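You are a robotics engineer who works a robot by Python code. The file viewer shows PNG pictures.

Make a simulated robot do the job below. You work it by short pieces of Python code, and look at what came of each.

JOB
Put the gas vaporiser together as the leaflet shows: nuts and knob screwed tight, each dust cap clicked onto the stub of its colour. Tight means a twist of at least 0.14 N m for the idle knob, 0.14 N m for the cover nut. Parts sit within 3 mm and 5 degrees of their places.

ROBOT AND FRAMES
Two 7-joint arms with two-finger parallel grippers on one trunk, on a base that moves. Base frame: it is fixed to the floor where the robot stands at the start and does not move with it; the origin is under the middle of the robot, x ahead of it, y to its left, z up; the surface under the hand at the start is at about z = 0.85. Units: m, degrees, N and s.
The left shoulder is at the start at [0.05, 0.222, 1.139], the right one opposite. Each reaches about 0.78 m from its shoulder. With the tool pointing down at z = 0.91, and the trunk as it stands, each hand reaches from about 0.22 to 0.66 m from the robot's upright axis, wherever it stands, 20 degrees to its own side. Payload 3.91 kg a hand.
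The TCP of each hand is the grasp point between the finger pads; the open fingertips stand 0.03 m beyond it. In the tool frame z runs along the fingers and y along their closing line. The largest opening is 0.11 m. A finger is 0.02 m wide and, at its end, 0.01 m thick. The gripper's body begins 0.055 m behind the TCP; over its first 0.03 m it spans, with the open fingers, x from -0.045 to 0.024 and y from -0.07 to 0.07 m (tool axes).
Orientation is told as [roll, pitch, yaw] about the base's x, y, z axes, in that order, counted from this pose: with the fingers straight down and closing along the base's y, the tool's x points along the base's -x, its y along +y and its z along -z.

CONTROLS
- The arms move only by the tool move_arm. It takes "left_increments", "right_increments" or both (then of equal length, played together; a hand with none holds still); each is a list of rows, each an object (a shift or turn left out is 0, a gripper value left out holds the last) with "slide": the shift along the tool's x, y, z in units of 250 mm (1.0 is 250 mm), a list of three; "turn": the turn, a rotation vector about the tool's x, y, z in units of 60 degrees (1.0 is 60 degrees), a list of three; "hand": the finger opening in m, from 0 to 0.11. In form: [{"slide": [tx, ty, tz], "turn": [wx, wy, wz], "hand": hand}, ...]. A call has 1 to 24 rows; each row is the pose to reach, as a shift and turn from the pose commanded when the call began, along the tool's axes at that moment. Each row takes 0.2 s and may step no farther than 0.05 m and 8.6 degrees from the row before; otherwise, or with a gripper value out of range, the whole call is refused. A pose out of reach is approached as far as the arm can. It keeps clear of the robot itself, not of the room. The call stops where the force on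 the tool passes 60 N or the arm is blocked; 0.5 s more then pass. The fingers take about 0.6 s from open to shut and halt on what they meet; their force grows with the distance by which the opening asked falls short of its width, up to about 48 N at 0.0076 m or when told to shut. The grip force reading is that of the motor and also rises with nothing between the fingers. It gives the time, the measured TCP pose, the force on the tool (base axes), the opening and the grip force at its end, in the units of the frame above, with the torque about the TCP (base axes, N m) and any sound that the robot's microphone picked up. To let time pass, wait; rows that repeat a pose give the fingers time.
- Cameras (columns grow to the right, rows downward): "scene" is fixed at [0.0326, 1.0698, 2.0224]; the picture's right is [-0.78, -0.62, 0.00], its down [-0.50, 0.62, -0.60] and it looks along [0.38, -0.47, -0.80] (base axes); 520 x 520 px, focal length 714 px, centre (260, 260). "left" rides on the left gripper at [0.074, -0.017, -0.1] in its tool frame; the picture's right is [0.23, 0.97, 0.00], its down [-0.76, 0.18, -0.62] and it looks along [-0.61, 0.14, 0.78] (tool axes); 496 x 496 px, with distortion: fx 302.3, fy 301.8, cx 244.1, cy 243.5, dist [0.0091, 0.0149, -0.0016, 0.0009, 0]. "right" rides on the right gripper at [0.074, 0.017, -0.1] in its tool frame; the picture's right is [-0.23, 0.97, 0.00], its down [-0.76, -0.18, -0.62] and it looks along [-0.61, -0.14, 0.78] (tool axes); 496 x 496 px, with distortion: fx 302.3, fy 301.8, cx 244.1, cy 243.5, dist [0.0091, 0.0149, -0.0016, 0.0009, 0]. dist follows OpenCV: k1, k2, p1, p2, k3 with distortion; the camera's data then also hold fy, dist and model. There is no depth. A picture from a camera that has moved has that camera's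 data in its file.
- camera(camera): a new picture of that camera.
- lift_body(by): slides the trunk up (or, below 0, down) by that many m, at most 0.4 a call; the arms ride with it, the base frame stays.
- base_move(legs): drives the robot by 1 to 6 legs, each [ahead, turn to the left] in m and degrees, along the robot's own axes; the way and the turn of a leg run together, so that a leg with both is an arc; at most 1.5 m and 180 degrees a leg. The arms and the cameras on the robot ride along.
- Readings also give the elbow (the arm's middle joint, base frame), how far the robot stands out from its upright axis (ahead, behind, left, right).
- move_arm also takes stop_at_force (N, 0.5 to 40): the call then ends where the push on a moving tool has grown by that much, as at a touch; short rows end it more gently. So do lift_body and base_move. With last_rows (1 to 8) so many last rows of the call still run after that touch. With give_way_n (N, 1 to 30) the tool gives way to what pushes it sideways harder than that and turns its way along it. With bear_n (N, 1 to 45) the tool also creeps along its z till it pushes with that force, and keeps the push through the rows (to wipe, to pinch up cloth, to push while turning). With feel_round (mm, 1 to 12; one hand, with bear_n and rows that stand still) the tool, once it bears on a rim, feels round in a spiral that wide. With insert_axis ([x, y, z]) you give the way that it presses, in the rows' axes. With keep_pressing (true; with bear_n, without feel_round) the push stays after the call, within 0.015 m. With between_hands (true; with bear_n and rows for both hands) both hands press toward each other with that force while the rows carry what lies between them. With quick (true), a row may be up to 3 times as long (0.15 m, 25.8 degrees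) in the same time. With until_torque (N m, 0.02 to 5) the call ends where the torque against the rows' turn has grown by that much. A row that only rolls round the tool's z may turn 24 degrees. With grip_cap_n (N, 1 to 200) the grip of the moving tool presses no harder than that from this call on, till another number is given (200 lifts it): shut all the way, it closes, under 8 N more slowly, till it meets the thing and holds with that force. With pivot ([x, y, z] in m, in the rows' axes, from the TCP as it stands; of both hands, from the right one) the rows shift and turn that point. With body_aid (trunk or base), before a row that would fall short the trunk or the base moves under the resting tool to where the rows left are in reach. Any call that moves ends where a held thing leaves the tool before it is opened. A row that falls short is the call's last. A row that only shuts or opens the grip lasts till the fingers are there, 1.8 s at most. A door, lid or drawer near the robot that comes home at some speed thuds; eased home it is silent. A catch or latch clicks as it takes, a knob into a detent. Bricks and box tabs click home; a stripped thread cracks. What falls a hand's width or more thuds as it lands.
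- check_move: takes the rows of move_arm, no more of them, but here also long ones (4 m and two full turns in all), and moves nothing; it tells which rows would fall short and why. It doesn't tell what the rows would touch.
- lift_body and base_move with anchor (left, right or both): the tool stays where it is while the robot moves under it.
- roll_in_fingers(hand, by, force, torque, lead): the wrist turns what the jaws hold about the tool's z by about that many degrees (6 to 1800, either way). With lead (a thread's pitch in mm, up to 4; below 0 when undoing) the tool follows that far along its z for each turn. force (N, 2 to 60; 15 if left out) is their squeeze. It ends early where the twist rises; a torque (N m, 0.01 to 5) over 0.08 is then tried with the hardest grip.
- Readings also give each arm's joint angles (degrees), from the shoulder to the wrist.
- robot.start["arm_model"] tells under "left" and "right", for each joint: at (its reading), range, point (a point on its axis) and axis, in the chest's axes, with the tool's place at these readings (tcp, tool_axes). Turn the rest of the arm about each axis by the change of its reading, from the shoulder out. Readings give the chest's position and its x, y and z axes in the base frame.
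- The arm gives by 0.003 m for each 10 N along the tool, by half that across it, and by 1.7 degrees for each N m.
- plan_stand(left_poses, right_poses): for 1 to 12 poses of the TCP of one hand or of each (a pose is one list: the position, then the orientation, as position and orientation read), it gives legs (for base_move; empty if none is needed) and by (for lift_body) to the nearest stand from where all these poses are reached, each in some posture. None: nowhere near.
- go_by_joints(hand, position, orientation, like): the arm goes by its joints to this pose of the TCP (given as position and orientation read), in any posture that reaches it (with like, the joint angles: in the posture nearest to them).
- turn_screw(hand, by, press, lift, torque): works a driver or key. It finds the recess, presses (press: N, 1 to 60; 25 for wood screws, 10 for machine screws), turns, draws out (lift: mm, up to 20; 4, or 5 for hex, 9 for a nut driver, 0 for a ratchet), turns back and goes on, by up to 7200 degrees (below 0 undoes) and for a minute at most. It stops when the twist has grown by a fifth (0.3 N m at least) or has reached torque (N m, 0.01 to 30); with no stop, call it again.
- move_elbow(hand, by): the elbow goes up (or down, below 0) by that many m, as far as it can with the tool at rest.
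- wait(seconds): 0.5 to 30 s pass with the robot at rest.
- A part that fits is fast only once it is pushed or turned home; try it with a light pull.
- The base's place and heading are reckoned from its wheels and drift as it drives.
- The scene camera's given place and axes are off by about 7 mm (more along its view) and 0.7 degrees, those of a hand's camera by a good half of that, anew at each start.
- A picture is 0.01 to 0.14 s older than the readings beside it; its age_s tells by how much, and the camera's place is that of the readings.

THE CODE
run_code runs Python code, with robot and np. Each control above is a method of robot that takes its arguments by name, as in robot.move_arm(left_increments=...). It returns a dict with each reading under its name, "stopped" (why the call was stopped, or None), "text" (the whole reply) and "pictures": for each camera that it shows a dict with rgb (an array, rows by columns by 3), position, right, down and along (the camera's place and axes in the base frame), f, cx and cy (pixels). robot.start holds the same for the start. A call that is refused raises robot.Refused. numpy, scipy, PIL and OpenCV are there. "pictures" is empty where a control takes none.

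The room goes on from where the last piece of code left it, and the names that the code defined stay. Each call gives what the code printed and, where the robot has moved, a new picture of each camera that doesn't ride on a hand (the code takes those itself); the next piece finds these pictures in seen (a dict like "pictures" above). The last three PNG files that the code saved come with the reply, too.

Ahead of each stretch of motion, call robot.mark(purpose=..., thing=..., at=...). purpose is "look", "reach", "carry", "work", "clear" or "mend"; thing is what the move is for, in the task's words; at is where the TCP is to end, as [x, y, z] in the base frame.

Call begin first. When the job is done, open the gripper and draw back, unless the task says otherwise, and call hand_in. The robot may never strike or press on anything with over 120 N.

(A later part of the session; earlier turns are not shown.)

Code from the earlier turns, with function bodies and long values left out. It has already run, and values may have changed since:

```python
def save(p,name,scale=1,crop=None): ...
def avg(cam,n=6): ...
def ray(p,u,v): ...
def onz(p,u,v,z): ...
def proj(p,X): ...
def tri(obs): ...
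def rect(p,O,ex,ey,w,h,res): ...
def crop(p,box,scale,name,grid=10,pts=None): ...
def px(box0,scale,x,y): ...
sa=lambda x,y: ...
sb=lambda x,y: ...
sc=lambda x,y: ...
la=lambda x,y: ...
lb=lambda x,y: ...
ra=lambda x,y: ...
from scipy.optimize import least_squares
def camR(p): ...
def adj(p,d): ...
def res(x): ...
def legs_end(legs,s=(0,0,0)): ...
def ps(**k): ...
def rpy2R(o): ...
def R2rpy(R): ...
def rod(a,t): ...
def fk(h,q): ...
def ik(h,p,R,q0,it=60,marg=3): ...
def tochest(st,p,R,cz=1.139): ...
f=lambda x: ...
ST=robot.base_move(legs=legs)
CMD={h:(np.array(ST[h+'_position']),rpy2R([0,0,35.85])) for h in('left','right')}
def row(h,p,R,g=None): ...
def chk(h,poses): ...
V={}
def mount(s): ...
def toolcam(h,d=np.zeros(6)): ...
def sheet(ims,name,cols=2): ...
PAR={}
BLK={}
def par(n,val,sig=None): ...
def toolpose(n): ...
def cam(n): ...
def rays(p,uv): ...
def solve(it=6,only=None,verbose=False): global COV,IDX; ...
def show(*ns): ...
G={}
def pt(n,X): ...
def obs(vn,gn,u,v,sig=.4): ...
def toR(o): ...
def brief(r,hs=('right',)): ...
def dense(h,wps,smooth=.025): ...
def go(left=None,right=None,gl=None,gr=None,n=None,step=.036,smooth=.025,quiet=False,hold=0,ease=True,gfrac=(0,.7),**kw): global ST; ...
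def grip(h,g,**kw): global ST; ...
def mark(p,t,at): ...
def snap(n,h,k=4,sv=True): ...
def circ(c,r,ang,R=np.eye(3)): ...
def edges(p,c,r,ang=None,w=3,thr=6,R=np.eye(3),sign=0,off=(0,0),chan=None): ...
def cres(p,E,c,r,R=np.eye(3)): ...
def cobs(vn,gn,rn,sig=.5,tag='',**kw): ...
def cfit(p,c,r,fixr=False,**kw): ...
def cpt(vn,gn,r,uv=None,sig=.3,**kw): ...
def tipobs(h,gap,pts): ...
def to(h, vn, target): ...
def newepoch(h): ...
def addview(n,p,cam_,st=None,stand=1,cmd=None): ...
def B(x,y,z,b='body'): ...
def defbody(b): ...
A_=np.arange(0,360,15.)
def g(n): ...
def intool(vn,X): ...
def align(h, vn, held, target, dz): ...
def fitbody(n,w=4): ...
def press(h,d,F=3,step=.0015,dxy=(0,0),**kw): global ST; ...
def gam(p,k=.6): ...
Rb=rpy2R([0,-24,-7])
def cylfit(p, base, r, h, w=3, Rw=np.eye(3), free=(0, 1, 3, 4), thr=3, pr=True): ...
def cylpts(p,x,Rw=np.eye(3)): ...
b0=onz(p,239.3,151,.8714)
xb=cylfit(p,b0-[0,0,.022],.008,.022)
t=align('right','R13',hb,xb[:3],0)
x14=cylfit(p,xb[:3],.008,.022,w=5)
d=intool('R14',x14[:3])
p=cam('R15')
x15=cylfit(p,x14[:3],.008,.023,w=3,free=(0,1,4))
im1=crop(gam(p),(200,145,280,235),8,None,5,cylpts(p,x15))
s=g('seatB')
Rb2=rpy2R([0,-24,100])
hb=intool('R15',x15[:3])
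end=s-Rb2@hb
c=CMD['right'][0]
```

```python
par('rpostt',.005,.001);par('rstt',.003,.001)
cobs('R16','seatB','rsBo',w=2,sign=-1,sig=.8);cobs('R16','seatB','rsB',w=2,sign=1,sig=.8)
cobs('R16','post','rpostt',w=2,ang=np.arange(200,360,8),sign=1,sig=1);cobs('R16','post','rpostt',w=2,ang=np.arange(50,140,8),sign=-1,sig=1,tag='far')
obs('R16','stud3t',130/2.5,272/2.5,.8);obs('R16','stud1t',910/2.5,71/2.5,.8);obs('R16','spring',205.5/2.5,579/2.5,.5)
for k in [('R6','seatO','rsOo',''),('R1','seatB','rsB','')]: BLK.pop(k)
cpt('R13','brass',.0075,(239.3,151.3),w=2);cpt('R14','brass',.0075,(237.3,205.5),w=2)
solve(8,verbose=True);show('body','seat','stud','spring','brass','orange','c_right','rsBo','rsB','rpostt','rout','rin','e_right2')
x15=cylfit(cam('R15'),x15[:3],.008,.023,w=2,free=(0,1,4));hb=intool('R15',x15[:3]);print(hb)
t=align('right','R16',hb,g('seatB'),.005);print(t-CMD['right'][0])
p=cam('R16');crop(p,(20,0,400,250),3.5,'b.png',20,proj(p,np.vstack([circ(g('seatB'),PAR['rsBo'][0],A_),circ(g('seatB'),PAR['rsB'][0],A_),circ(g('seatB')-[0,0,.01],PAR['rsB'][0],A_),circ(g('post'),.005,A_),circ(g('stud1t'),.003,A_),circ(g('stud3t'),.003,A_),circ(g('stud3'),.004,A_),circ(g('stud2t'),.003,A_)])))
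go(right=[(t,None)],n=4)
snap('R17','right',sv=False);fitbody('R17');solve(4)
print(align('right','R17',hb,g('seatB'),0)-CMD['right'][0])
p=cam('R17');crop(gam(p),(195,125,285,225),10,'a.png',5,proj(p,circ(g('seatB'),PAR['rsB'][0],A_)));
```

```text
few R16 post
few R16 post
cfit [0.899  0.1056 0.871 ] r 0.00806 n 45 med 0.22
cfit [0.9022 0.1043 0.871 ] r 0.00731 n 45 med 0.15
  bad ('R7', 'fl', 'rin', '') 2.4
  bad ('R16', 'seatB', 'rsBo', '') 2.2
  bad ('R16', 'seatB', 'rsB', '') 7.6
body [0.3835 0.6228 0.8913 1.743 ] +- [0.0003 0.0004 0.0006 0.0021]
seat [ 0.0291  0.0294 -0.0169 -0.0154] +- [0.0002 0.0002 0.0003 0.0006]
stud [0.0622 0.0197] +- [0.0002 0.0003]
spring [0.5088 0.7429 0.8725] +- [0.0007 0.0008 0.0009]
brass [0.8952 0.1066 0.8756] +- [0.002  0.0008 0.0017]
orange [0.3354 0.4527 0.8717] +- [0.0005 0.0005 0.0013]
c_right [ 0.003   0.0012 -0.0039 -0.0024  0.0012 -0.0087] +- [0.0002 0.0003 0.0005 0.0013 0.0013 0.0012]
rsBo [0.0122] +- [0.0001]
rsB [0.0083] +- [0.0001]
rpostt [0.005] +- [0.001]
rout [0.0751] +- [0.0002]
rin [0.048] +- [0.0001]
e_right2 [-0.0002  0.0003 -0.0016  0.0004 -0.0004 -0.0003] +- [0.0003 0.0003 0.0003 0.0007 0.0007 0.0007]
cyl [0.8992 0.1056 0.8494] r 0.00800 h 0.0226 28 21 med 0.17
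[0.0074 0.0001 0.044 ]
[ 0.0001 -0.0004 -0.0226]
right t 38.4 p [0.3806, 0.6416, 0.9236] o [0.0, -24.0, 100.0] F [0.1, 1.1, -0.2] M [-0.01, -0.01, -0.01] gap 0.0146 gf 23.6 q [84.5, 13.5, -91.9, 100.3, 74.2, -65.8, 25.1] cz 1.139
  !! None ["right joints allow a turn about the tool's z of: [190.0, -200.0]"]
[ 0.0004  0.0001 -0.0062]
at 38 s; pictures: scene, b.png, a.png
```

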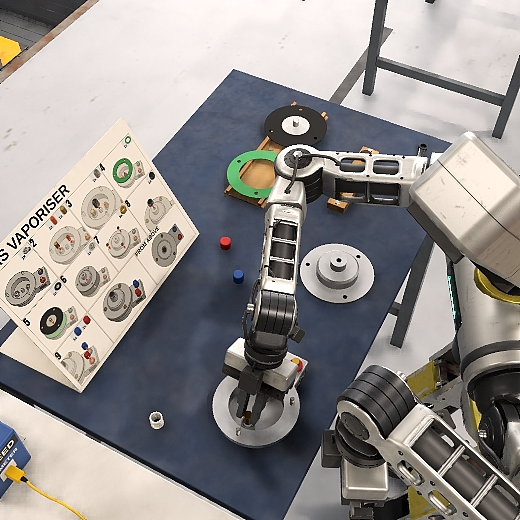

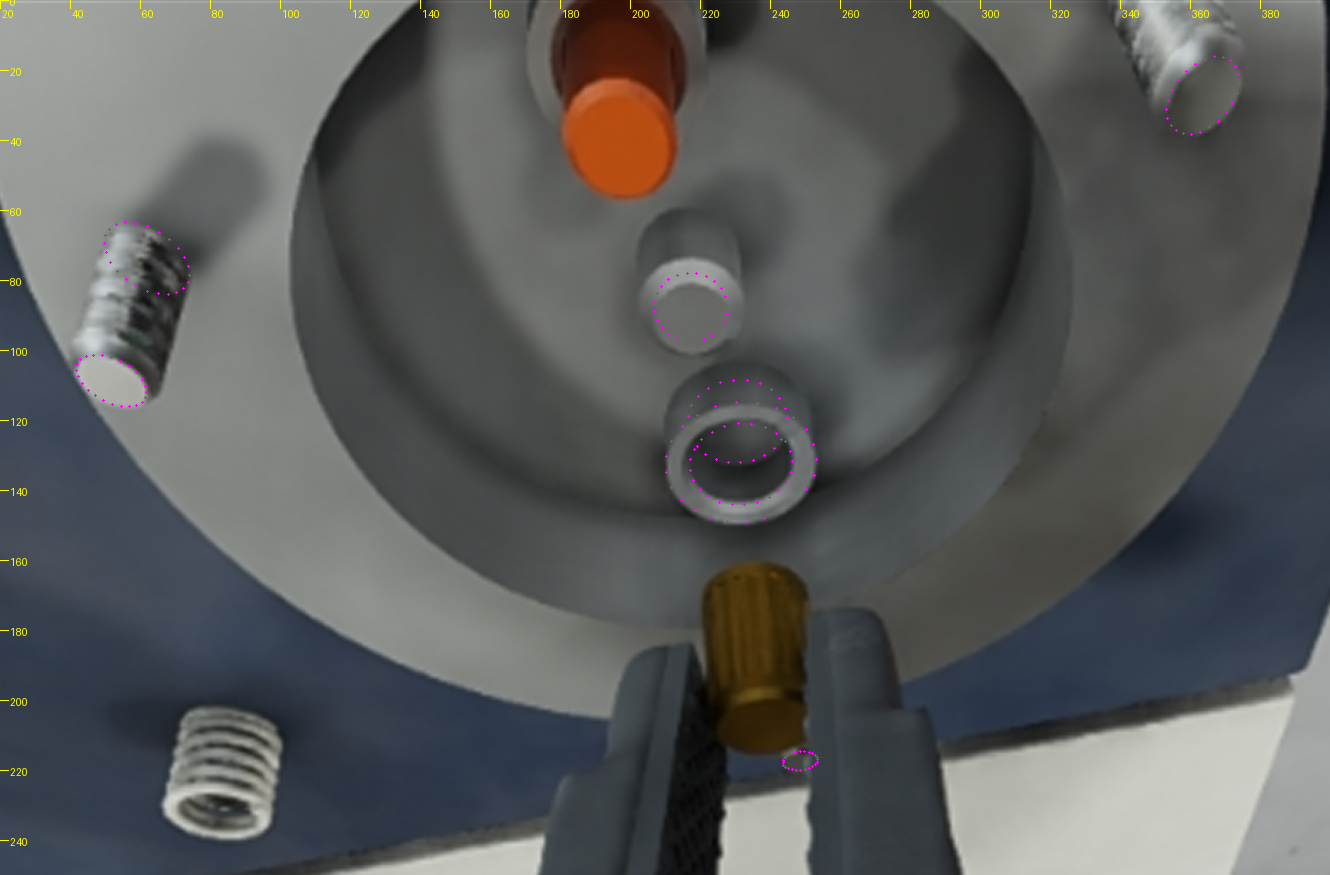

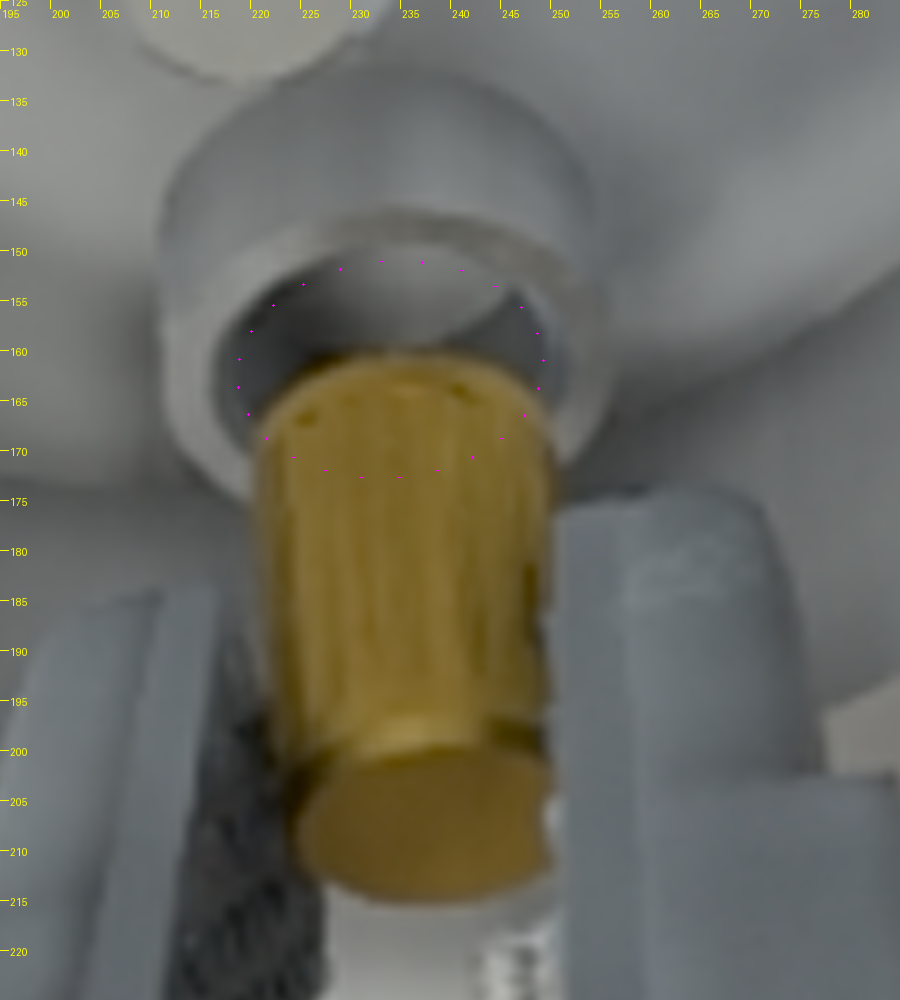

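```python
BLK.pop(('R16','seatB','rsB',''));obs('R16','post',217.4,90.6)
press('right',.0155,F=2,dxy=(.0003,.0006),step=.0013)
snap('R18','right',sv=False);fitbody('R18');solve(4)
print(align('right','R18',hb,g('seatB'),0)-CMD['right'][0])
p=cam('R18');crop(gam(p),(195,125,285,225),10,'a.png',5,proj(p,circ(g('seatB'),.0095,A_)));
```

```text
right t 41.0 p [0.3804, 0.6405, 0.9088] o [0.0, -24.0, 100.0] F [-0.3, -0.6, 1.4] M [-0.05, 0.05, 0.0] gap 0.0145 gf 23.2 q [83.0, 13.4, -93.0, 99.8, 72.5, -64.6, 25.1] cz 1.139
  !! None ["right joints allow a turn about the tool's z of: [190.0, -200.0]"]
[0.0005 0.0001 0.009 ]
at 41 s; pictures: scene, a.png
```

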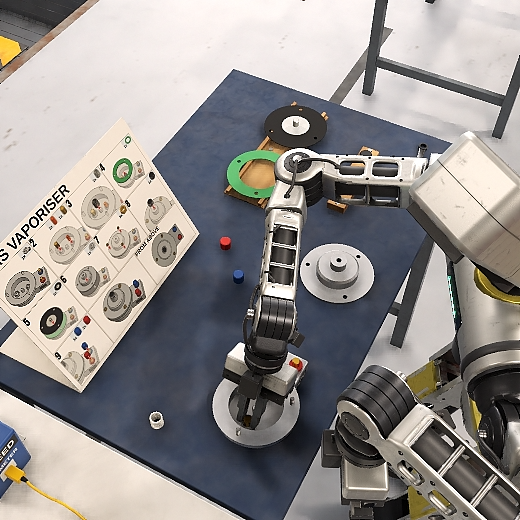

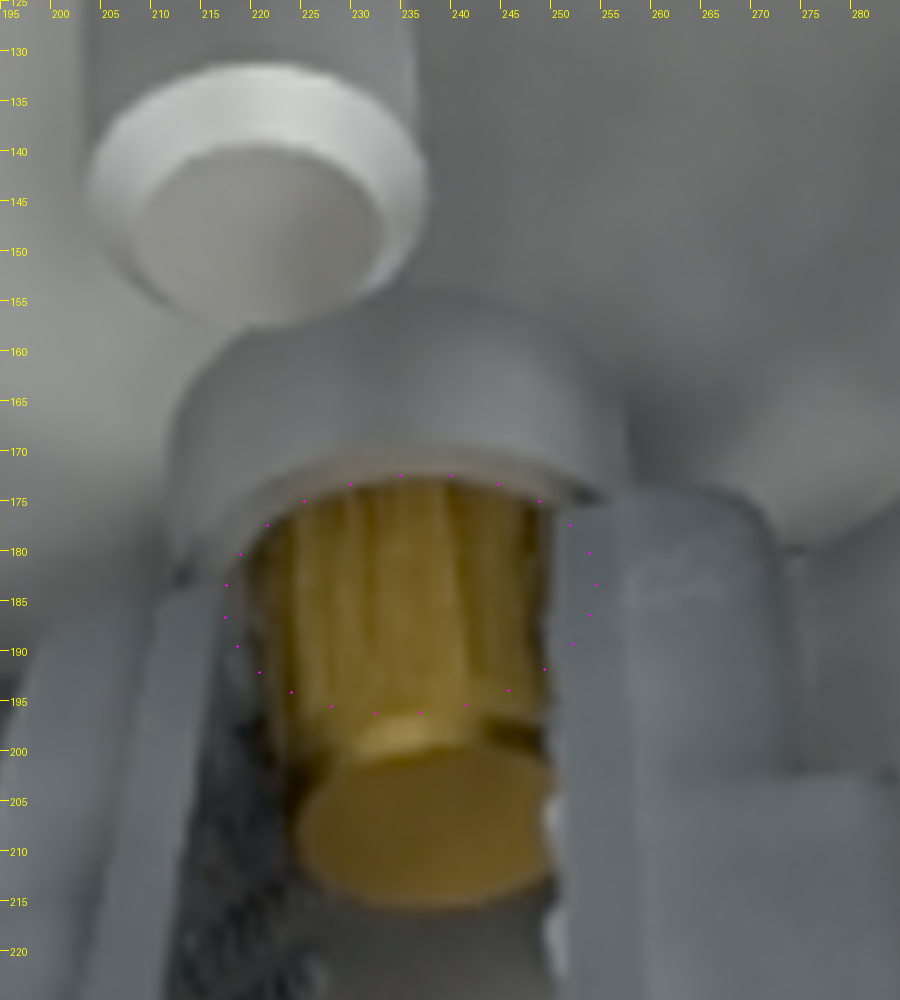

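```python
c=CMD['right'][0]
cpt('R18','post',.005,(220.5,148.3),w=2,thr=2)
mark('clear','brass filter',c+[0,0,.05])
grip('right',.0205)
p=snap('R19','right',sv=False);crop(gam(p),(195,125,285,225),7,'a.png',5)
Rs=rpy2R([0,-20,80]);sp=PAR['spring'].copy();pre=sp-Rs@[0,0,.075]
chk('right',[(c+[0,-.003,.05],Rb2),(pre,Rs),(sp-Rs@[0,0,.018],Rs)])
go(right=[(c+[0,-.002,.045],None)],n=3,quiet=True)
snap('R20','right',sv=False);crop(V['R20']['p'],(100,0,400,250),3,'b.png',20)
mark('reach','spring',sp-Rs@[0,0,.018])
go(right=[(c+[.03,.015,.065],[0,-23,95]),(pre,Rs)],gr=.044)
snap('R21','right');print(proj(cam('R21'),sp))
```

```text
cfit [0.3836 0.6241 0.8767] r 0.00525 n 45 med 0.15
right t 41.6 p [0.3813, 0.6405, 0.9078] o [0.1, -24.0, 100.0] F [-0.4, 0.1, -0.3] M [-0.06, -0.01, 0.0] gap 0.0207 gf 0.0 q [82.8, 13.4, -93.0, 99.6, 72.5, -64.5, 25.0] cz 1.1389
  !! None ['left_mean force: [0.47, 0.28, 0.35]', 'right_mean force: [-0.32, -0.31, 0.51]', "right joints allow a turn about the tool's z of: [190.0, -200.0]"]
every row is in reach
right t 44.5 p [0.5027, 0.718, 0.9406] o [0.0, -20.0, 80.2] F [-0.2, 0.4, 0.2] M [0.02, -0.01, 0.01] gap 0.0436 gf 0.0 q [86.3, 1.6, -88.1, 61.3, 80.4, -70.5, 16.2] cz 1.1396
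  !! None ["right joints allow a turn about the tool's z of: [160.0, -180.0]"]
[[237.0857 164.8158]]
at 44 s; pictures: scene, a.png, b.png, r.png
```

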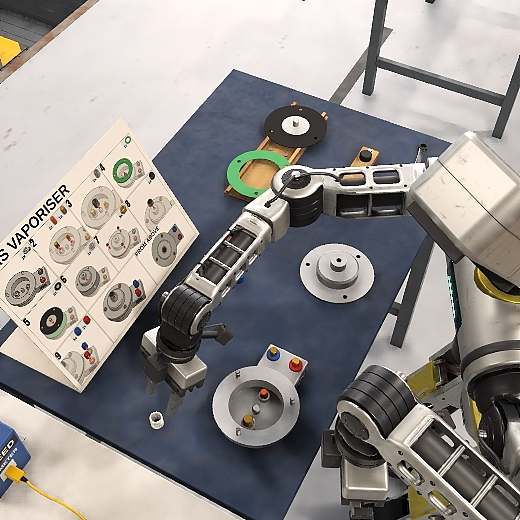

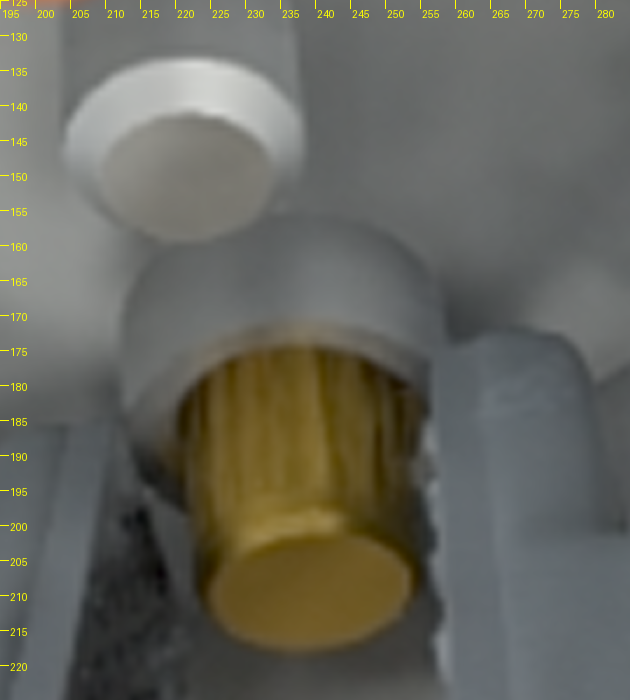

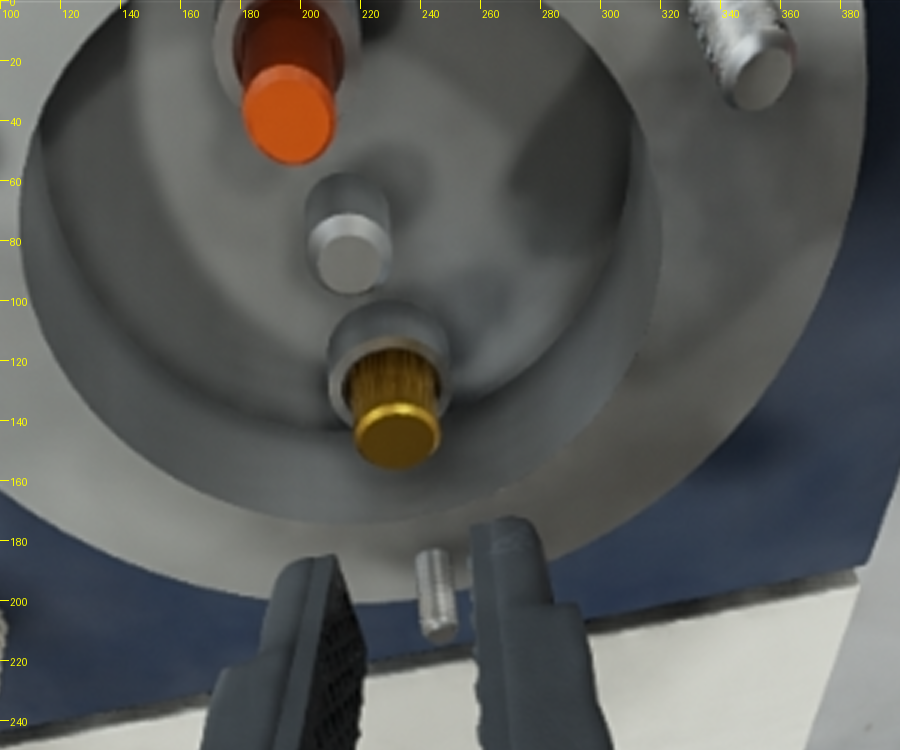

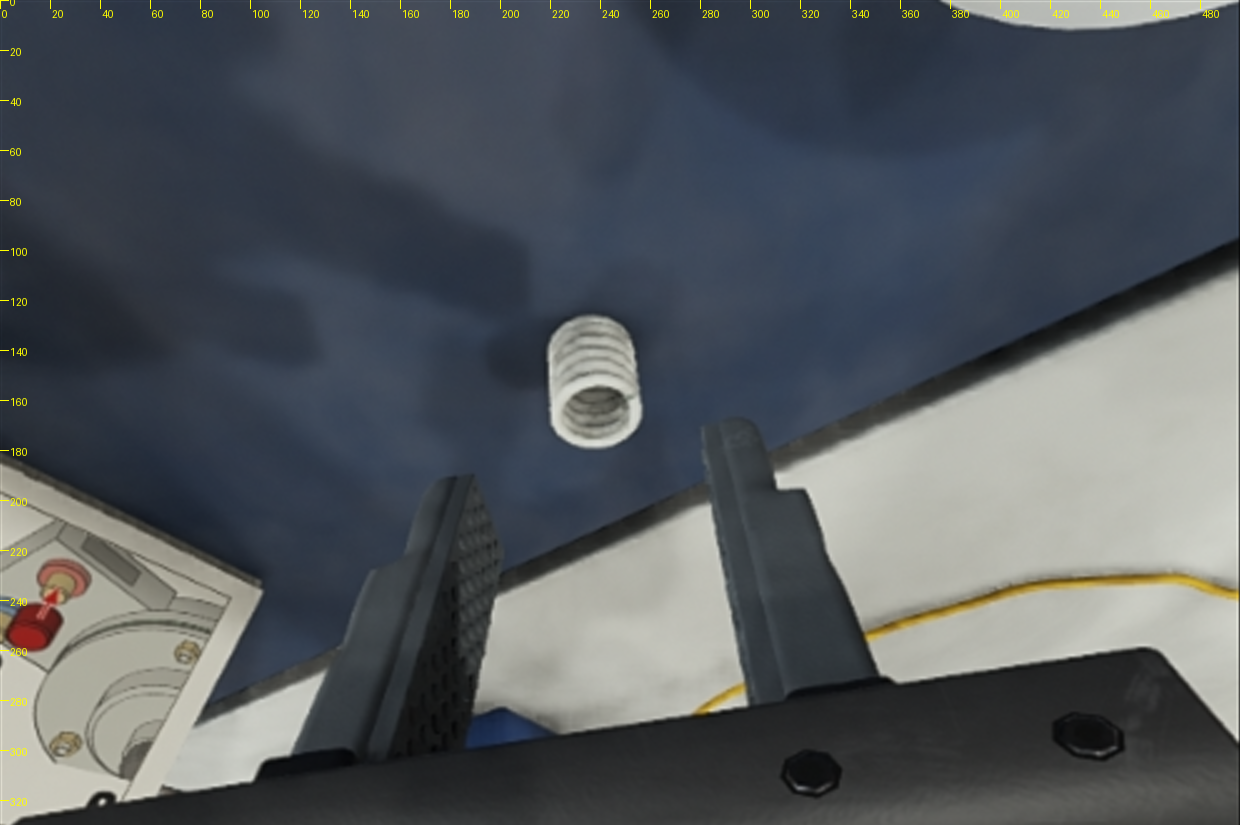

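```python
fitbody('R20');obs('R20','stud2t',246.6,210.8,.6);obs('R20','stud1t',354.3,27,.6);cpt('R20','post',.005,w=2,thr=2)
cpt('R21','spring',.0112,w=3,sign=-1,ang=np.arange(-20,180,6));solve(5,verbose=True);show('spring','body','stud')
p=cam('R21');xs=cylfit(p,np.r_[PAR['spring'][:2],.8494],.011,.024)
hs=np.array([.0064,0,.0404])
go(right=[(align('right','R21',hs,xs[:3],0),None)],gr=.034,n=5)
snap('R22','right',sv=False);p=cam('R22');x22=cylfit(p,xs[:3],.011,xs[4],w=5);d=intool('R22',x22[:3]);print(d)
im0=crop(p,(195,140,285,235),6,None,5,cylpts(p,x22))
if np.linalg.norm(d-hs)<.003 and abs(x22[3]-xs[3])<.001:
    grip('right',0,grip_cap_n=18)
    snap('R23','right',sv=False);p=cam('R23');x23=cylfit(p,x22[:3],x22[3],x22[4],w=3,free=(0,1,4));hs=intool('R23',x23[:3]);print(hs)
    sheet([im0,crop(p,(195,140,285,235),6,None,5,cylpts(p,x23))],'a.png')
else: im0.save('a.png')
```

```text
cfit [0.3836 0.6237 0.8767] r 0.00520 n 44 med 0.11
cfit [0.5086 0.7442 0.8721] r 0.01136 n 34 med 0.09
  bad ('L0', 'fl', 'rout', '') 2.3
  bad ('R7', 'fl', 'rin', '') 2.4
  bad ('R12', 'spring') 2.5
  bad ('R18', 'fl', 'rout', '') 2.9
spring [0.5093 0.7436 0.8725] +- [0.0005 0.0007 0.0008]
body [0.3836 0.623  0.891  1.742 ] +- [0.0002 0.0003 0.0005 0.0019]
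stud [0.0623 0.0198] +- [0.0002 0.0002]
cyl [0.5094 0.7436 0.8494] r 0.01123 h 0.0233 29 31 med 0.11
right t 46.0 p [0.509, 0.7371, 0.8899] o [0.0, -20.0, 79.9] F [0.2, 0.3, 0.9] M [-0.01, -0.03, -0.02] gap 0.0344 gf 0.1 q [82.0, -4.1, -90.9, 50.0, 80.3, -65.0, 11.2] cz 1.139
  !! None ["right joints allow a turn about the tool's z of: [160.0, -180.0]"]
cyl [0.5085 0.7437 0.8494] r 0.01093 h 0.0239 29 31 med 0.12
[0.007  0.0012 0.0401]
right t 47.7 p [0.5091, 0.736, 0.8899] o [0.0, -20.0, 79.8] F [0.1, -0.2, -0.2] M [0.03, 0.0, 0.0] gap 0.0211 gf 14.1 q [82.0, -3.9, -90.8, 50.2, 80.3, -65.1, 11.3] cz 1.139
  !! None ['left_mean force: [-0.13, -0.06, -0.04]', 'right_mean force: [0.22, 0.14, -0.03]', "right joints allow a turn about the tool's z of: [160.0, -180.0]"]
cyl [0.5077 0.7438 0.8494] r 0.01093 h 0.0245 14 23 med 0.80
[0.0074 0.0029 0.0405]
at 48 s; pictures: scene, a.png
```

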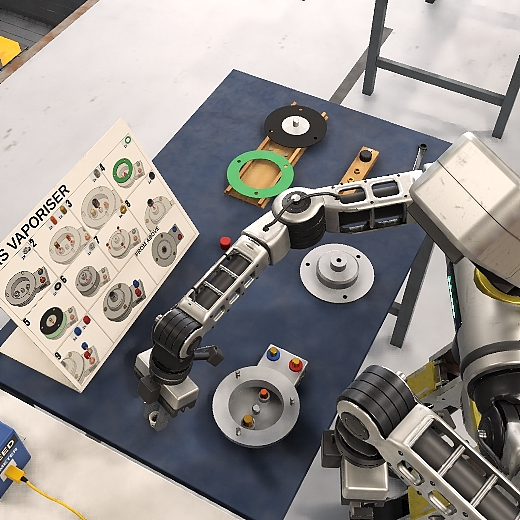

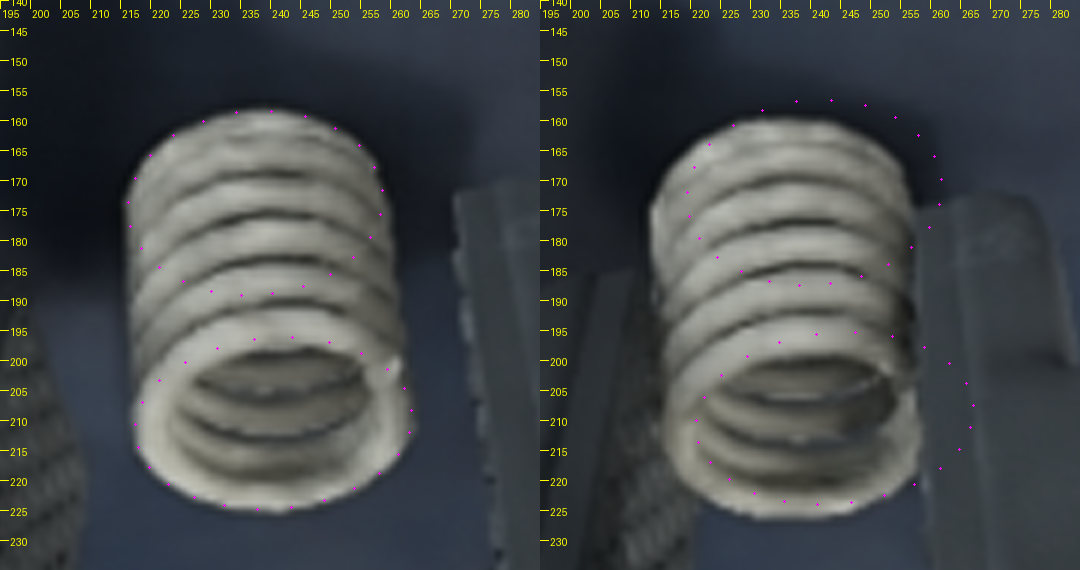

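```python
def fromtool(vn,x): t,R=toolpose(vn);return t+R@np.array(x)
p=cam('R23');x23=cylfit(p,fromtool('R23',[.0066,0,.0403]),x22[3],x22[4],w=3,free=(0,1,4));hs=intool('R23',x23[:3]);print(hs)
Rs2=rpy2R([0,-20,100]);end=g('post')-Rs2@hs;c=CMD['right'][0]
mark('carry','spring',end-[0,0,.012])
go(right=[(c+[-.01,-.01,.085],None),(end+[.012,.012,.066],Rs2),(end+[0,0,.012],Rs2)],smooth=.04)
snap('R24','right');fitbody('R24',6);solve(5)
print(align('right','R24',hs,g('post'),0)-CMD['right'][0])
q=cam('R24');crop(q,(195,110,285,235),8,'a.png',5,np.vstack([cylpts(p,x23),proj(q,circ(g('post'),.0052,A_))]));
```

```text
cyl [0.5108 0.744  0.8499] r 0.01093 h 0.0242 29 26 med 0.24
[ 0.0066 -0.0001  0.0403]
right t 50.2 p [0.3851, 0.6145, 0.9282] o [0.2, -20.0, 99.7] F [-0.1, 0.0, -1.0] M [0.03, -0.01, 0.04] gap 0.0211 gf 14.3 q [85.3, 16.3, -91.2, 103.8, 76.8, -70.3, 25.2] cz 1.1391
  !! None ["right joints allow a turn about the tool's z of: [180.0, -200.0]"]
[-0.0002  0.0006 -0.0097]
at 50 s; pictures: scene, r.png, a.png
```

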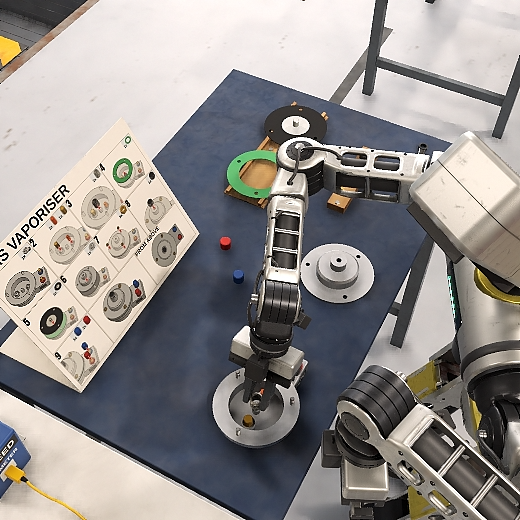

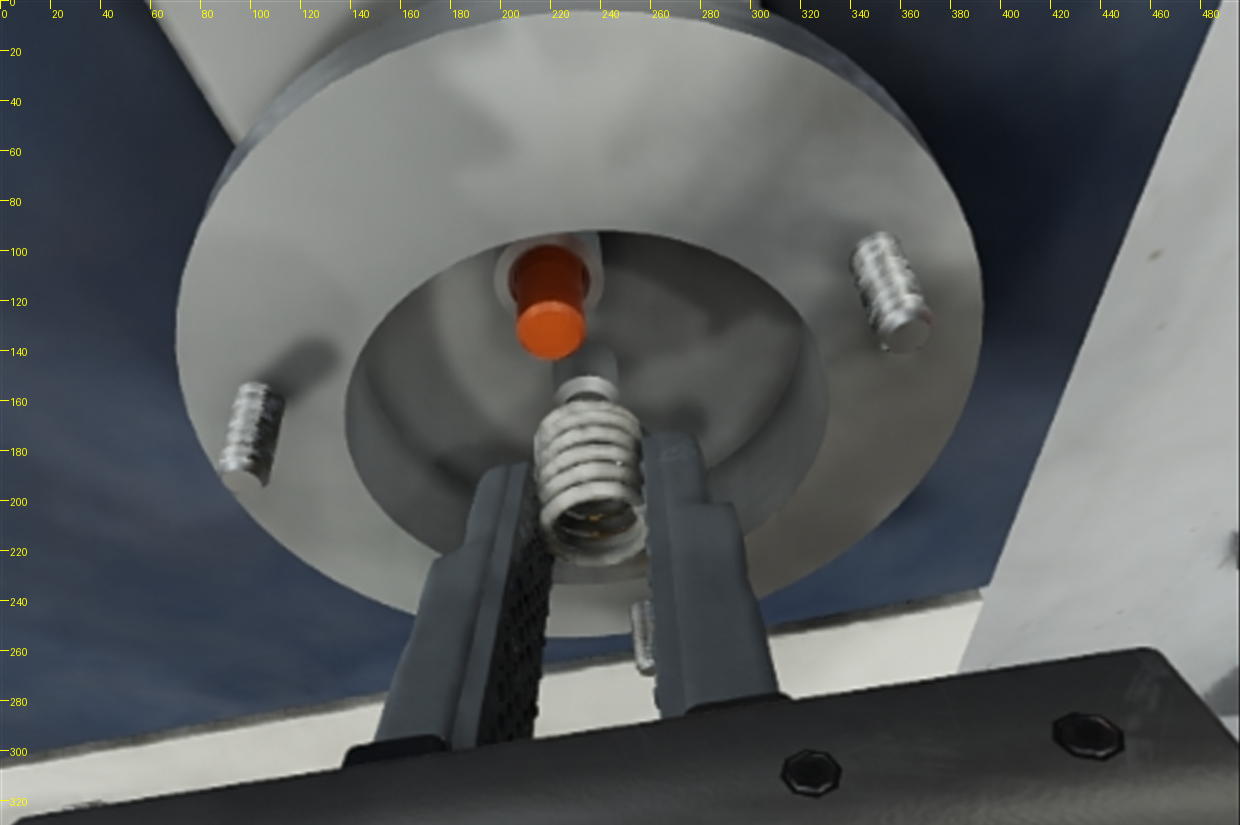

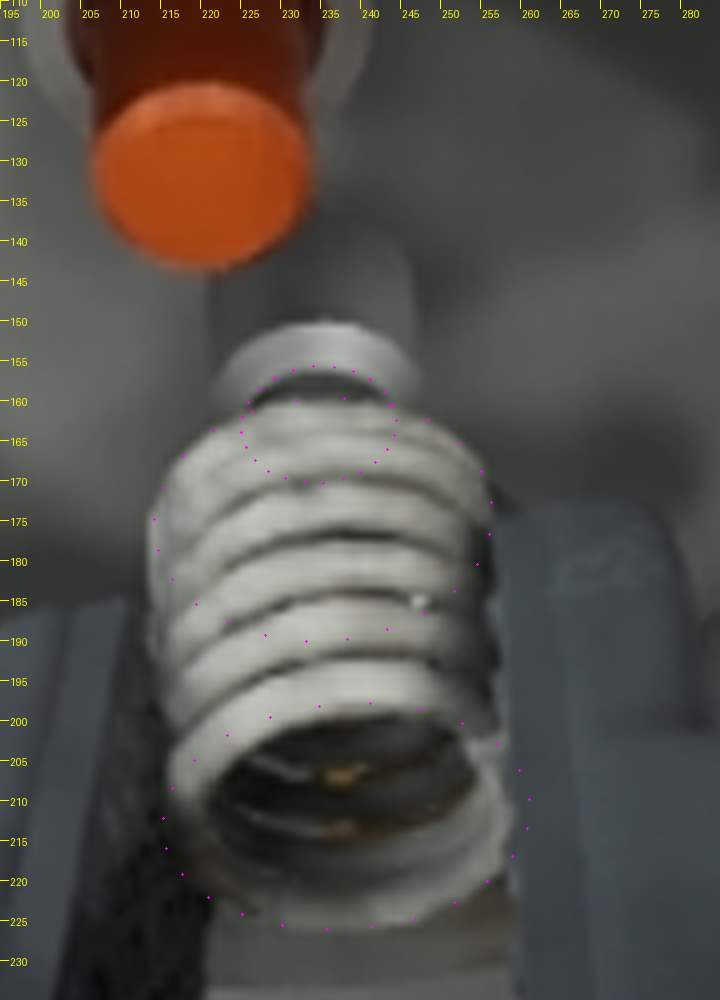

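```python
press('right',.0215,F=2,dxy=(-.0002,.0007),step=.0016)
snap('R25','right',sv=False);fitbody('R25');solve(4)
d=align('right','R25',hs,g('post'),0)-CMD['right'][0];print(d)
q=cam('R25');crop(gam(q),(195,125,285,235),8,'a.png',5,cylpts(p,x23));
# gasket and diaphragm from the scene picture
ps_=cam('S')
for nme,hh in(('g',[(232,426),(511,455),(335,616)]),('d',[(601,115),(425,243),(690,286)])):
    for z in(.86,.87):
        H=np.array([onz(ps_,*sb(*x)[1:],z) for x in hh]);c=H.mean(0);print(nme,c,np.linalg.norm(H-c,axis=1),np.degrees(np.arctan2(*(H-c)[:,1::-1].T)))
print(tri([(ps_,*sb(425,243)[1:]),(cam('R13'),24.5,45.7)]),np.degrees(PAR['body'][3]))
```

```text
right t 53.5 p [0.3838, 0.6165, 0.9064] o [0.0, -20.0, 100.3] F [-0.9, 0.5, -0.1] M [-0.01, -0.02, 0.03] gap 0.0211 gf 14.1 q [83.1, 15.9, -92.8, 102.8, 74.3, -68.6, 24.6] cz 1.1391
  !! None ["right joints allow a turn about the tool's z of: [190.0, -200.0]"]
[ 0.0003 -0.0007  0.0113]
g [0.7417 0.1571 0.86  ] [0.0618 0.0622 0.0616] [   0.4216 -120.0079  119.8683]
g [0.7356 0.1648 0.87  ] [0.0613 0.0617 0.0611] [   0.4216 -120.0079  119.8683]
d [ 0.7734 -0.0206  0.86  ] [0.0612 0.0617 0.0617] [-64.6695  55.0114 175.536 ]
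d [ 0.767  -0.0113  0.87  ] [0.0607 0.0611 0.0612] [-64.6695  55.0114 175.536 ]
(array([0.8069, 0.0338, 0.863 ]), [0.0011, 0.0011]) 99.80466565115397
at 53 s; pictures: scene, a.png
```

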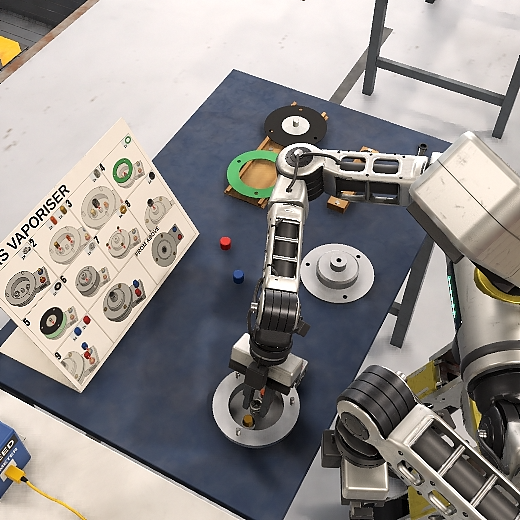

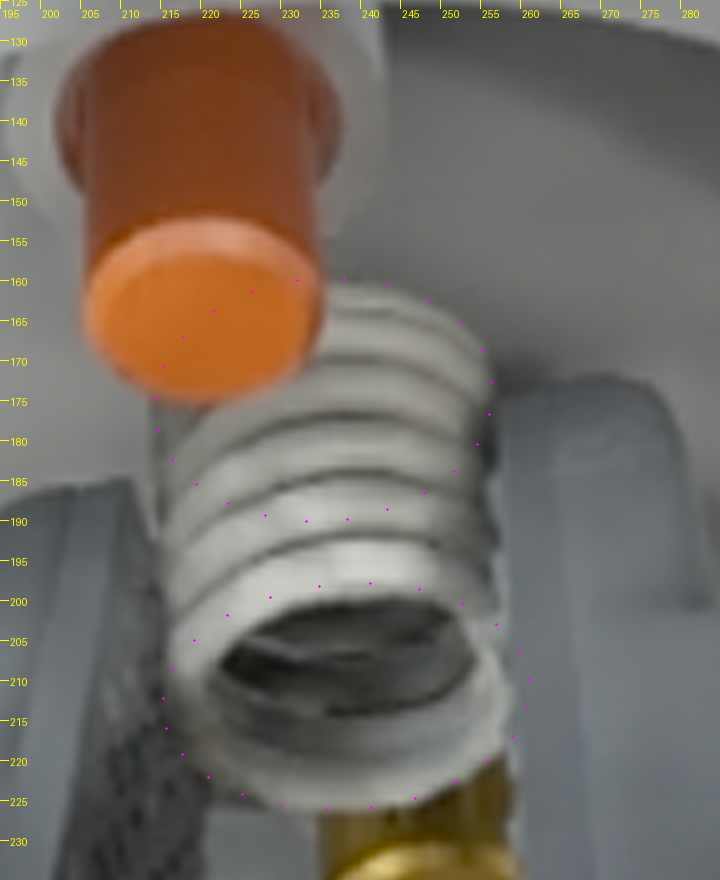

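```python
c=CMD['right'][0]
mark('clear','spring',c+[0,0,.06])
grip('right',.029)
gc=np.array([.740,.159,.863]);e100=np.array([np.cos(np.radians(100)),np.sin(np.radians(100)),0]);gp=gc+.0615*e100
Rg=rpy2R([0,0,10])
go(right=[(c+[0,-.004,.055],None)],n=3,quiet=True)
snap('R26','right',sv=False);crop(V['R26']['p'],(60,0,400,250),3,'b.png',20)
mark('reach','green gasket',gp+[0,0,.026])
go(right=[(c+[.04,-.05,.085],[0,-16,88]),(gp+[-.02,.02,.12],[0,-1,14]),(gp+[0,0,.085],Rg)],gr=.046,smooth=.04)
snap('R27','right');
```

```text
right t 54.0 p [0.3837, 0.6164, 0.9064] o [0.1, -20.0, 99.6] F [0.1, 0.2, 0.7] M [-0.01, -0.01, 0.04] gap 0.0292 gf 0.0 q [83.0, 15.8, -92.8, 102.9, 74.1, -68.7, 25.3] cz 1.1391
  !! None ['left_mean force: [0.35, -0.26, 0.03]', 'right_mean force: [0.03, 0.22, 0.12]', "right joints allow a turn about the tool's z of: [190.0, -200.0]"]
right t 59.1 p [0.7295, 0.2187, 0.9439] o [-0.2, 0.1, 10.1] F [0.7, 0.6, 0.3] M [0.0, -0.03, -0.03] gap 0.046 gf 0.1 q [90.0, 71.9, -90.9, 83.0, 90.1, -89.2, 36.8] cz 1.1394
  !! None ["right joints allow a turn about the tool's z of: [130.0, -210.0]"]
at 59 s; pictures: scene, b.png, r.png
```

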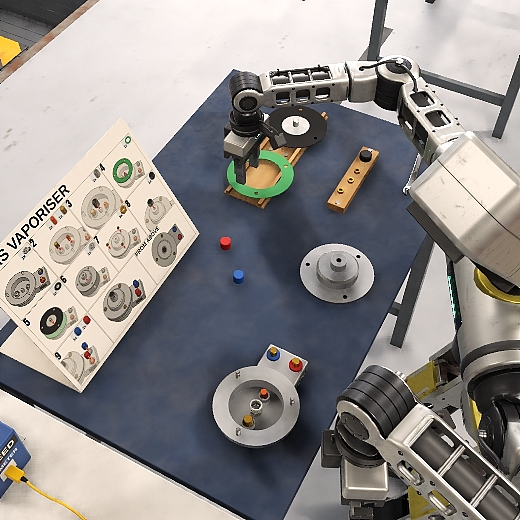

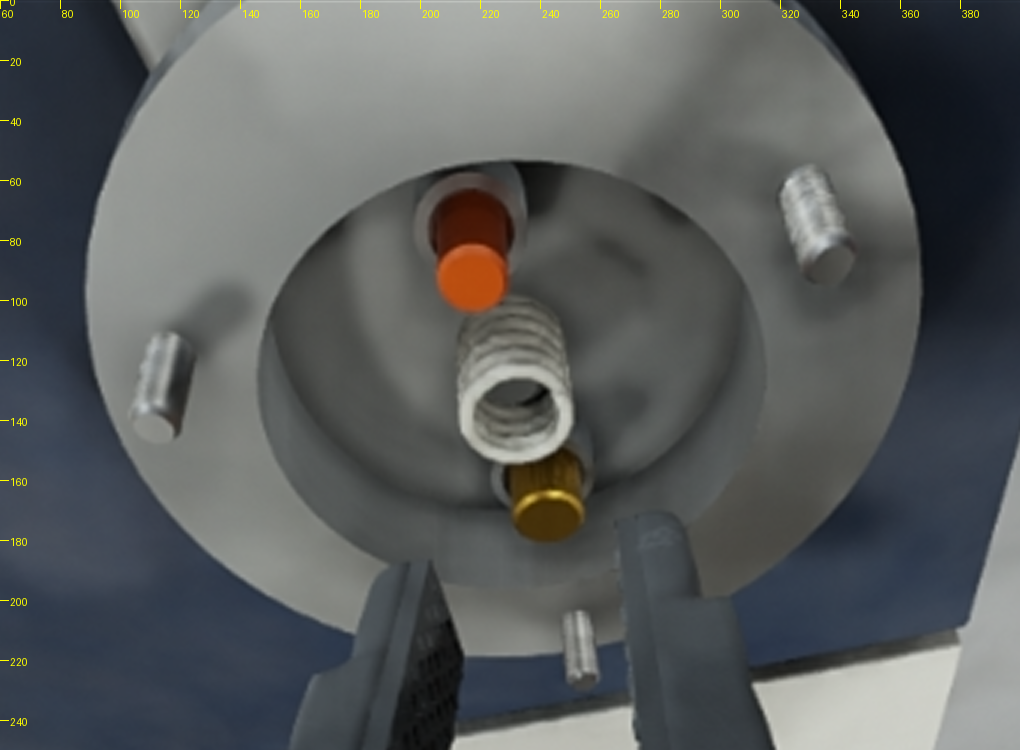

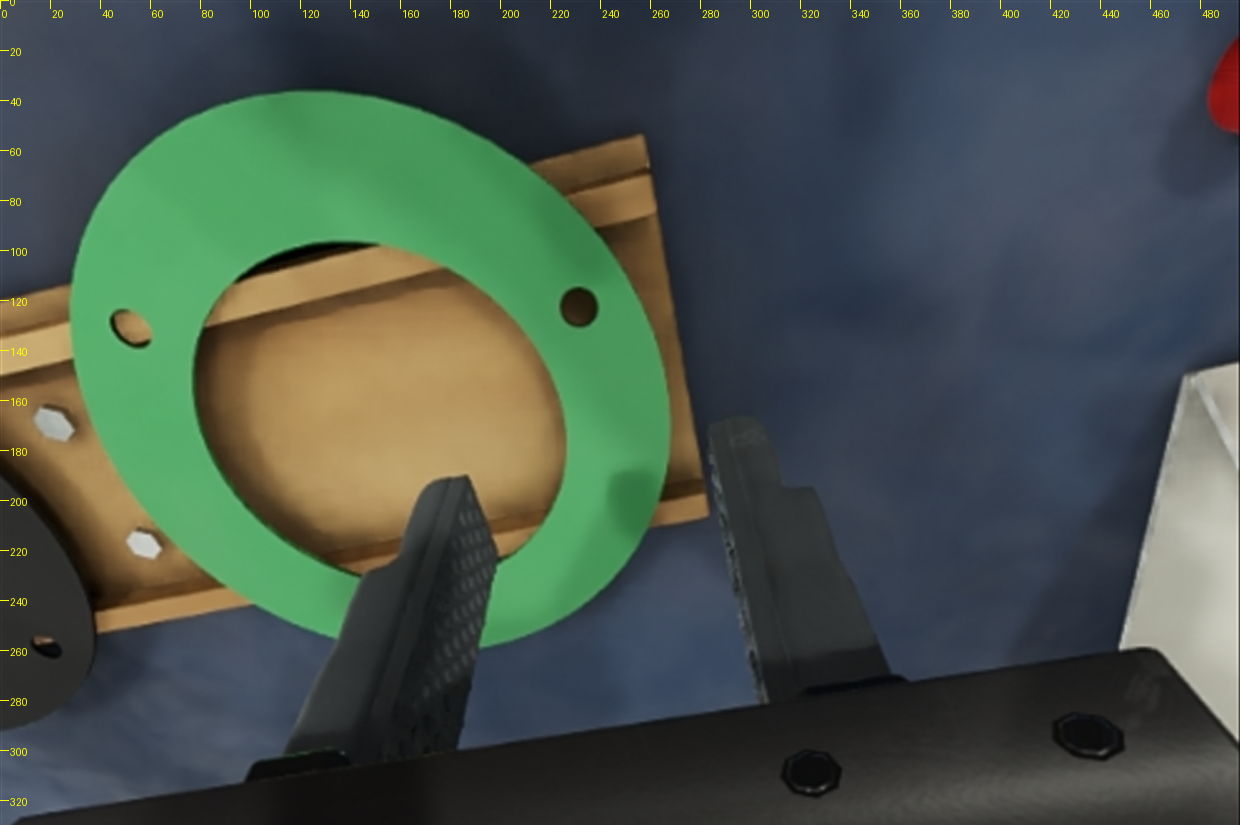

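```python
fitbody('R26');obs('R26','stud2t',254.4,227,.7);obs('R26','stud1t',335.8,86.8,.6);obs('R26','stud3t',111.8,142.8,.6)
def ringmodel(b,c,yaw):
    par(b,[*c,np.radians(yaw)],[.01,.01,.006,.1]);G[b]=([b],lambda:B(0,0,0,b))
    for k in range(3):
        G[b+str(k)]=([b,'stud'],lambda a=k*2*np.pi/3:B(PAR['stud'][0]*np.cos(a),PAR['stud'][0]*np.sin(a),0,b))
ringmodel('gk',gc,.2);par('rgo',.075,.003);par('rgi',.047,.003);par('rh',.005,.001)
obs('S','gk0',*sb(232,426)[1:]);obs('S','gk1',*sb(335,616)[1:]);obs('S','gk2',*sb(511,455)[1:])
obs('R27','gk1',231.4,122.7);obs('R27','gk2',52.4,131.4)
ringmodel('di',[.771,-.018,.863],55.3);obs('S','di0',*sb(425,243)[1:]);obs('S','di1',*sb(690,286)[1:]);obs('S','di2',*sb(601,115)[1:]);obs('R13','di0',24.7,46,.7);obs('R27','di0',18.5,258.7,.6)
solve(6)
GR=dict(chan=[-.7,1,-.3],thr=4)
for w in(4,1.5):
    cobs('R27','gk','rgo',w=w,sign=-1,sig=.8,**GR);cobs('R27','gk','rgi',w=w,sign=1,sig=.8,**GR);cobs('R27','gk1','rh',w=2,sign=1,sig=1.5,**GR);cobs('R27','gk2','rh',w=2,sign=1,sig=1.5,**GR);solve(5)
solve(2,verbose=True);show('gk','di','rgo','rgi','rh','stud','body','e_right2')
for n in ['R%d'%i for i in range(12,28)]: print(n,toolpose(n)[0]-V[n]['cmd'][0],V[n]['t']-V[n]['cmd'][0])
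pt('rs1',onz(cam('R27'),21.6,169.7,.856));obs('R27','rs1',21.6,169.7);obs('S','rs1',*sb(514,385)[1:]);solve(3);show('rs1')
crop(gam(cam('R27')),(200,40,320,220),5,'a.png');
```

```text
bad ('L0', 'post') 2.0
  bad ('L0', 'fl', 'rout', '') 2.2
  bad ('R7', 'fl', 'rin', '') 2.4
  bad ('R12', 'spring') 2.6
  bad ('R18', 'fl', 'rout', '') 2.9
gk [0.7393 0.1619 0.8651 0.0066] +- [0.0005 0.0005 0.0007 0.0023]
di [ 0.771  -0.0144  0.8662  0.9643] +- [0.0011 0.0015 0.0018 0.0094]
rgo [0.0754] +- [0.0002]
rgi [0.0478] +- [0.0002]
rh [0.0044] +- [0.0001]
stud [0.0622 0.0197] +- [0.0001 0.0002]
body [0.3835 0.6229 0.8911 1.7437] +- [0.0002 0.0003 0.0005 0.0017]
e_right2 [-0.0003 -0.0001 -0.0017 -0.0004  0.0005 -0.    ] +- [0.0002 0.0002 0.0002 0.0005 0.0005 0.0005]
R12 [ 0.0001  0.0004 -0.0015] [ 0.0004  0.0003 -0.0009]
R13 [ 0.     -0.0006 -0.0019] [-0.0001 -0.0008 -0.0028]
R14 [-0.0008 -0.     -0.0019] [-0.0009 -0.0006 -0.0013]
R15 [-0.0004 -0.0001 -0.0018] [-0.0003 -0.0002 -0.0018]
R16 [-0.      0.0004 -0.0021] [ 0.0003  0.0013 -0.002 ]
R17 [-0.0004  0.0005 -0.001 ] [-0.0004  0.0003 -0.0012]
R18 [-0.0008 -0.0001 -0.0006] [-0.0005 -0.0007 -0.0008]
R19 [-0.0003 -0.0001 -0.0016] [-0.     -0.0002 -0.0015]
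R20 [-0.001  -0.0007 -0.0027] [-0.     -0.0009 -0.0022]
R21 [-0.0013 -0.0006 -0.0027] [-0.002  -0.0004 -0.0028]
R22 [-0.0004 -0.0001 -0.0023] [-0.0008  0.     -0.0028]
R23 [-0.0002 -0.0001 -0.0021] [ 0.0002 -0.     -0.0023]
R24 [ 0.0002 -0.0006 -0.0022] [ 0.0001 -0.0006 -0.002 ]
R25 [-0.0001  0.     -0.0017] [-0.0007 -0.0006 -0.002 ]
R26 [-0.0003 -0.0007 -0.0008] [-0.0003 -0.0004 -0.0005]
R27 [-0.0003 -0.0002 -0.0028] [-0.0004 -0.0008 -0.0033]
rs1 [0.7358 0.0697 0.8562] +- [0.0032 0.0058 0.0071]
at 59 s; pictures: a.png
```

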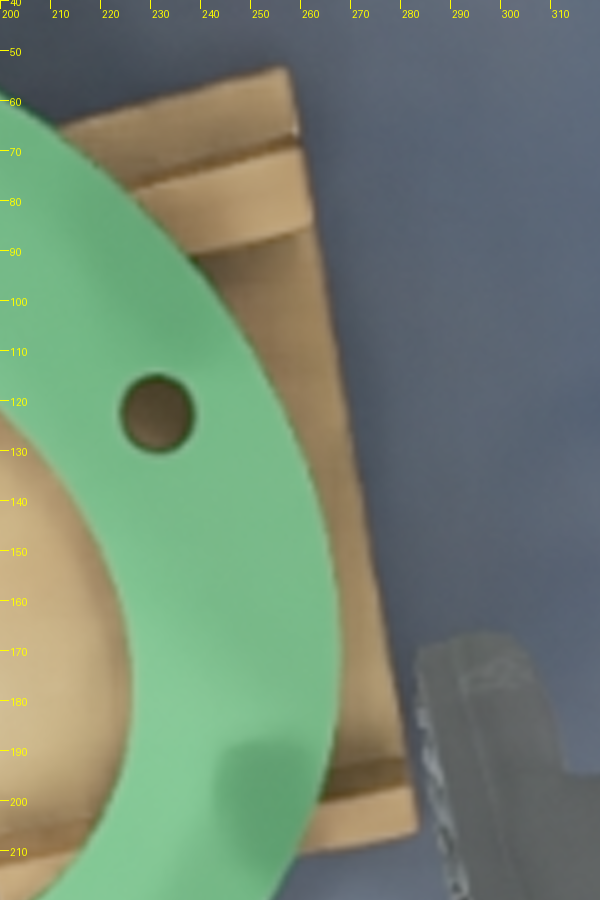

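```python
gp=g('gk')+.0612*e100
go(right=[(align('right','R27',np.array([0,0,.026]),gp,0),None)],gr=.038,n=5)
snap('R28','right',sv=False)
def fitgk(n,b='gk',only=None):
    for w in(5,1.5):
        cobs(n,b,'rgo',w=w,sign=-1,sig=.8,**GR);cobs(n,b,'rgi',w=w,sign=1,sig=.8,**GR)
        for k in'12': cobs(n,b+k,'rh',w=min(w,3),sign=1,sig=1.5,**GR)
        solve(4,only=only)
fitgk('R28');show('gk','rgo','rgi','rh');d=intool('R28',g('gk'));print(d)
if np.linalg.norm(d-[0,-.0612,.026])<.002:
    grip('right',0,grip_cap_n=18)
    snap('R29','right')
```

```text
right t 60.6 p [0.7284, 0.2219, 0.8922] o [-0.2, 0.1, 10.2] F [-0.3, -0.5, -0.5] M [0.03, 0.04, 0.0] gap 0.0369 gf 0.0 q [83.4, 70.8, -92.3, 82.0, 89.0, -81.5, 37.0] cz 1.1394
  !! None ["right joints allow a turn about the tool's z of: [130.0, -210.0]"]
few R28 gk2
few R28 gk2
gk [0.7393 0.1618 0.8654 0.0066] +- [0.0005 0.0004 0.0006 0.002 ]
rgo [0.0754] +- [0.0002]
rgi [0.0478] +- [0.0001]
rh [0.0044] +- [0.0001]
[-0.0002 -0.0615  0.0266]
right t 62.1 p [0.7283, 0.222, 0.8922] o [-0.2, 0.1, 10.2] F [-0.2, 0.1, -0.8] M [0.0, -0.01, -0.01] gap 0.0254 gf 13.8 q [83.5, 70.7, -92.3, 82.0, 89.0, -81.5, 37.0] cz 1.1394
  !! None ['left_mean force: [-0.05, 0.12, -0.13]', 'right_mean force: [0.01, -0.02, 0.03]', "right joints allow a turn about the tool's z of: [130.0, -210.0]"]
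at 62 s; pictures: scene, r.png
```

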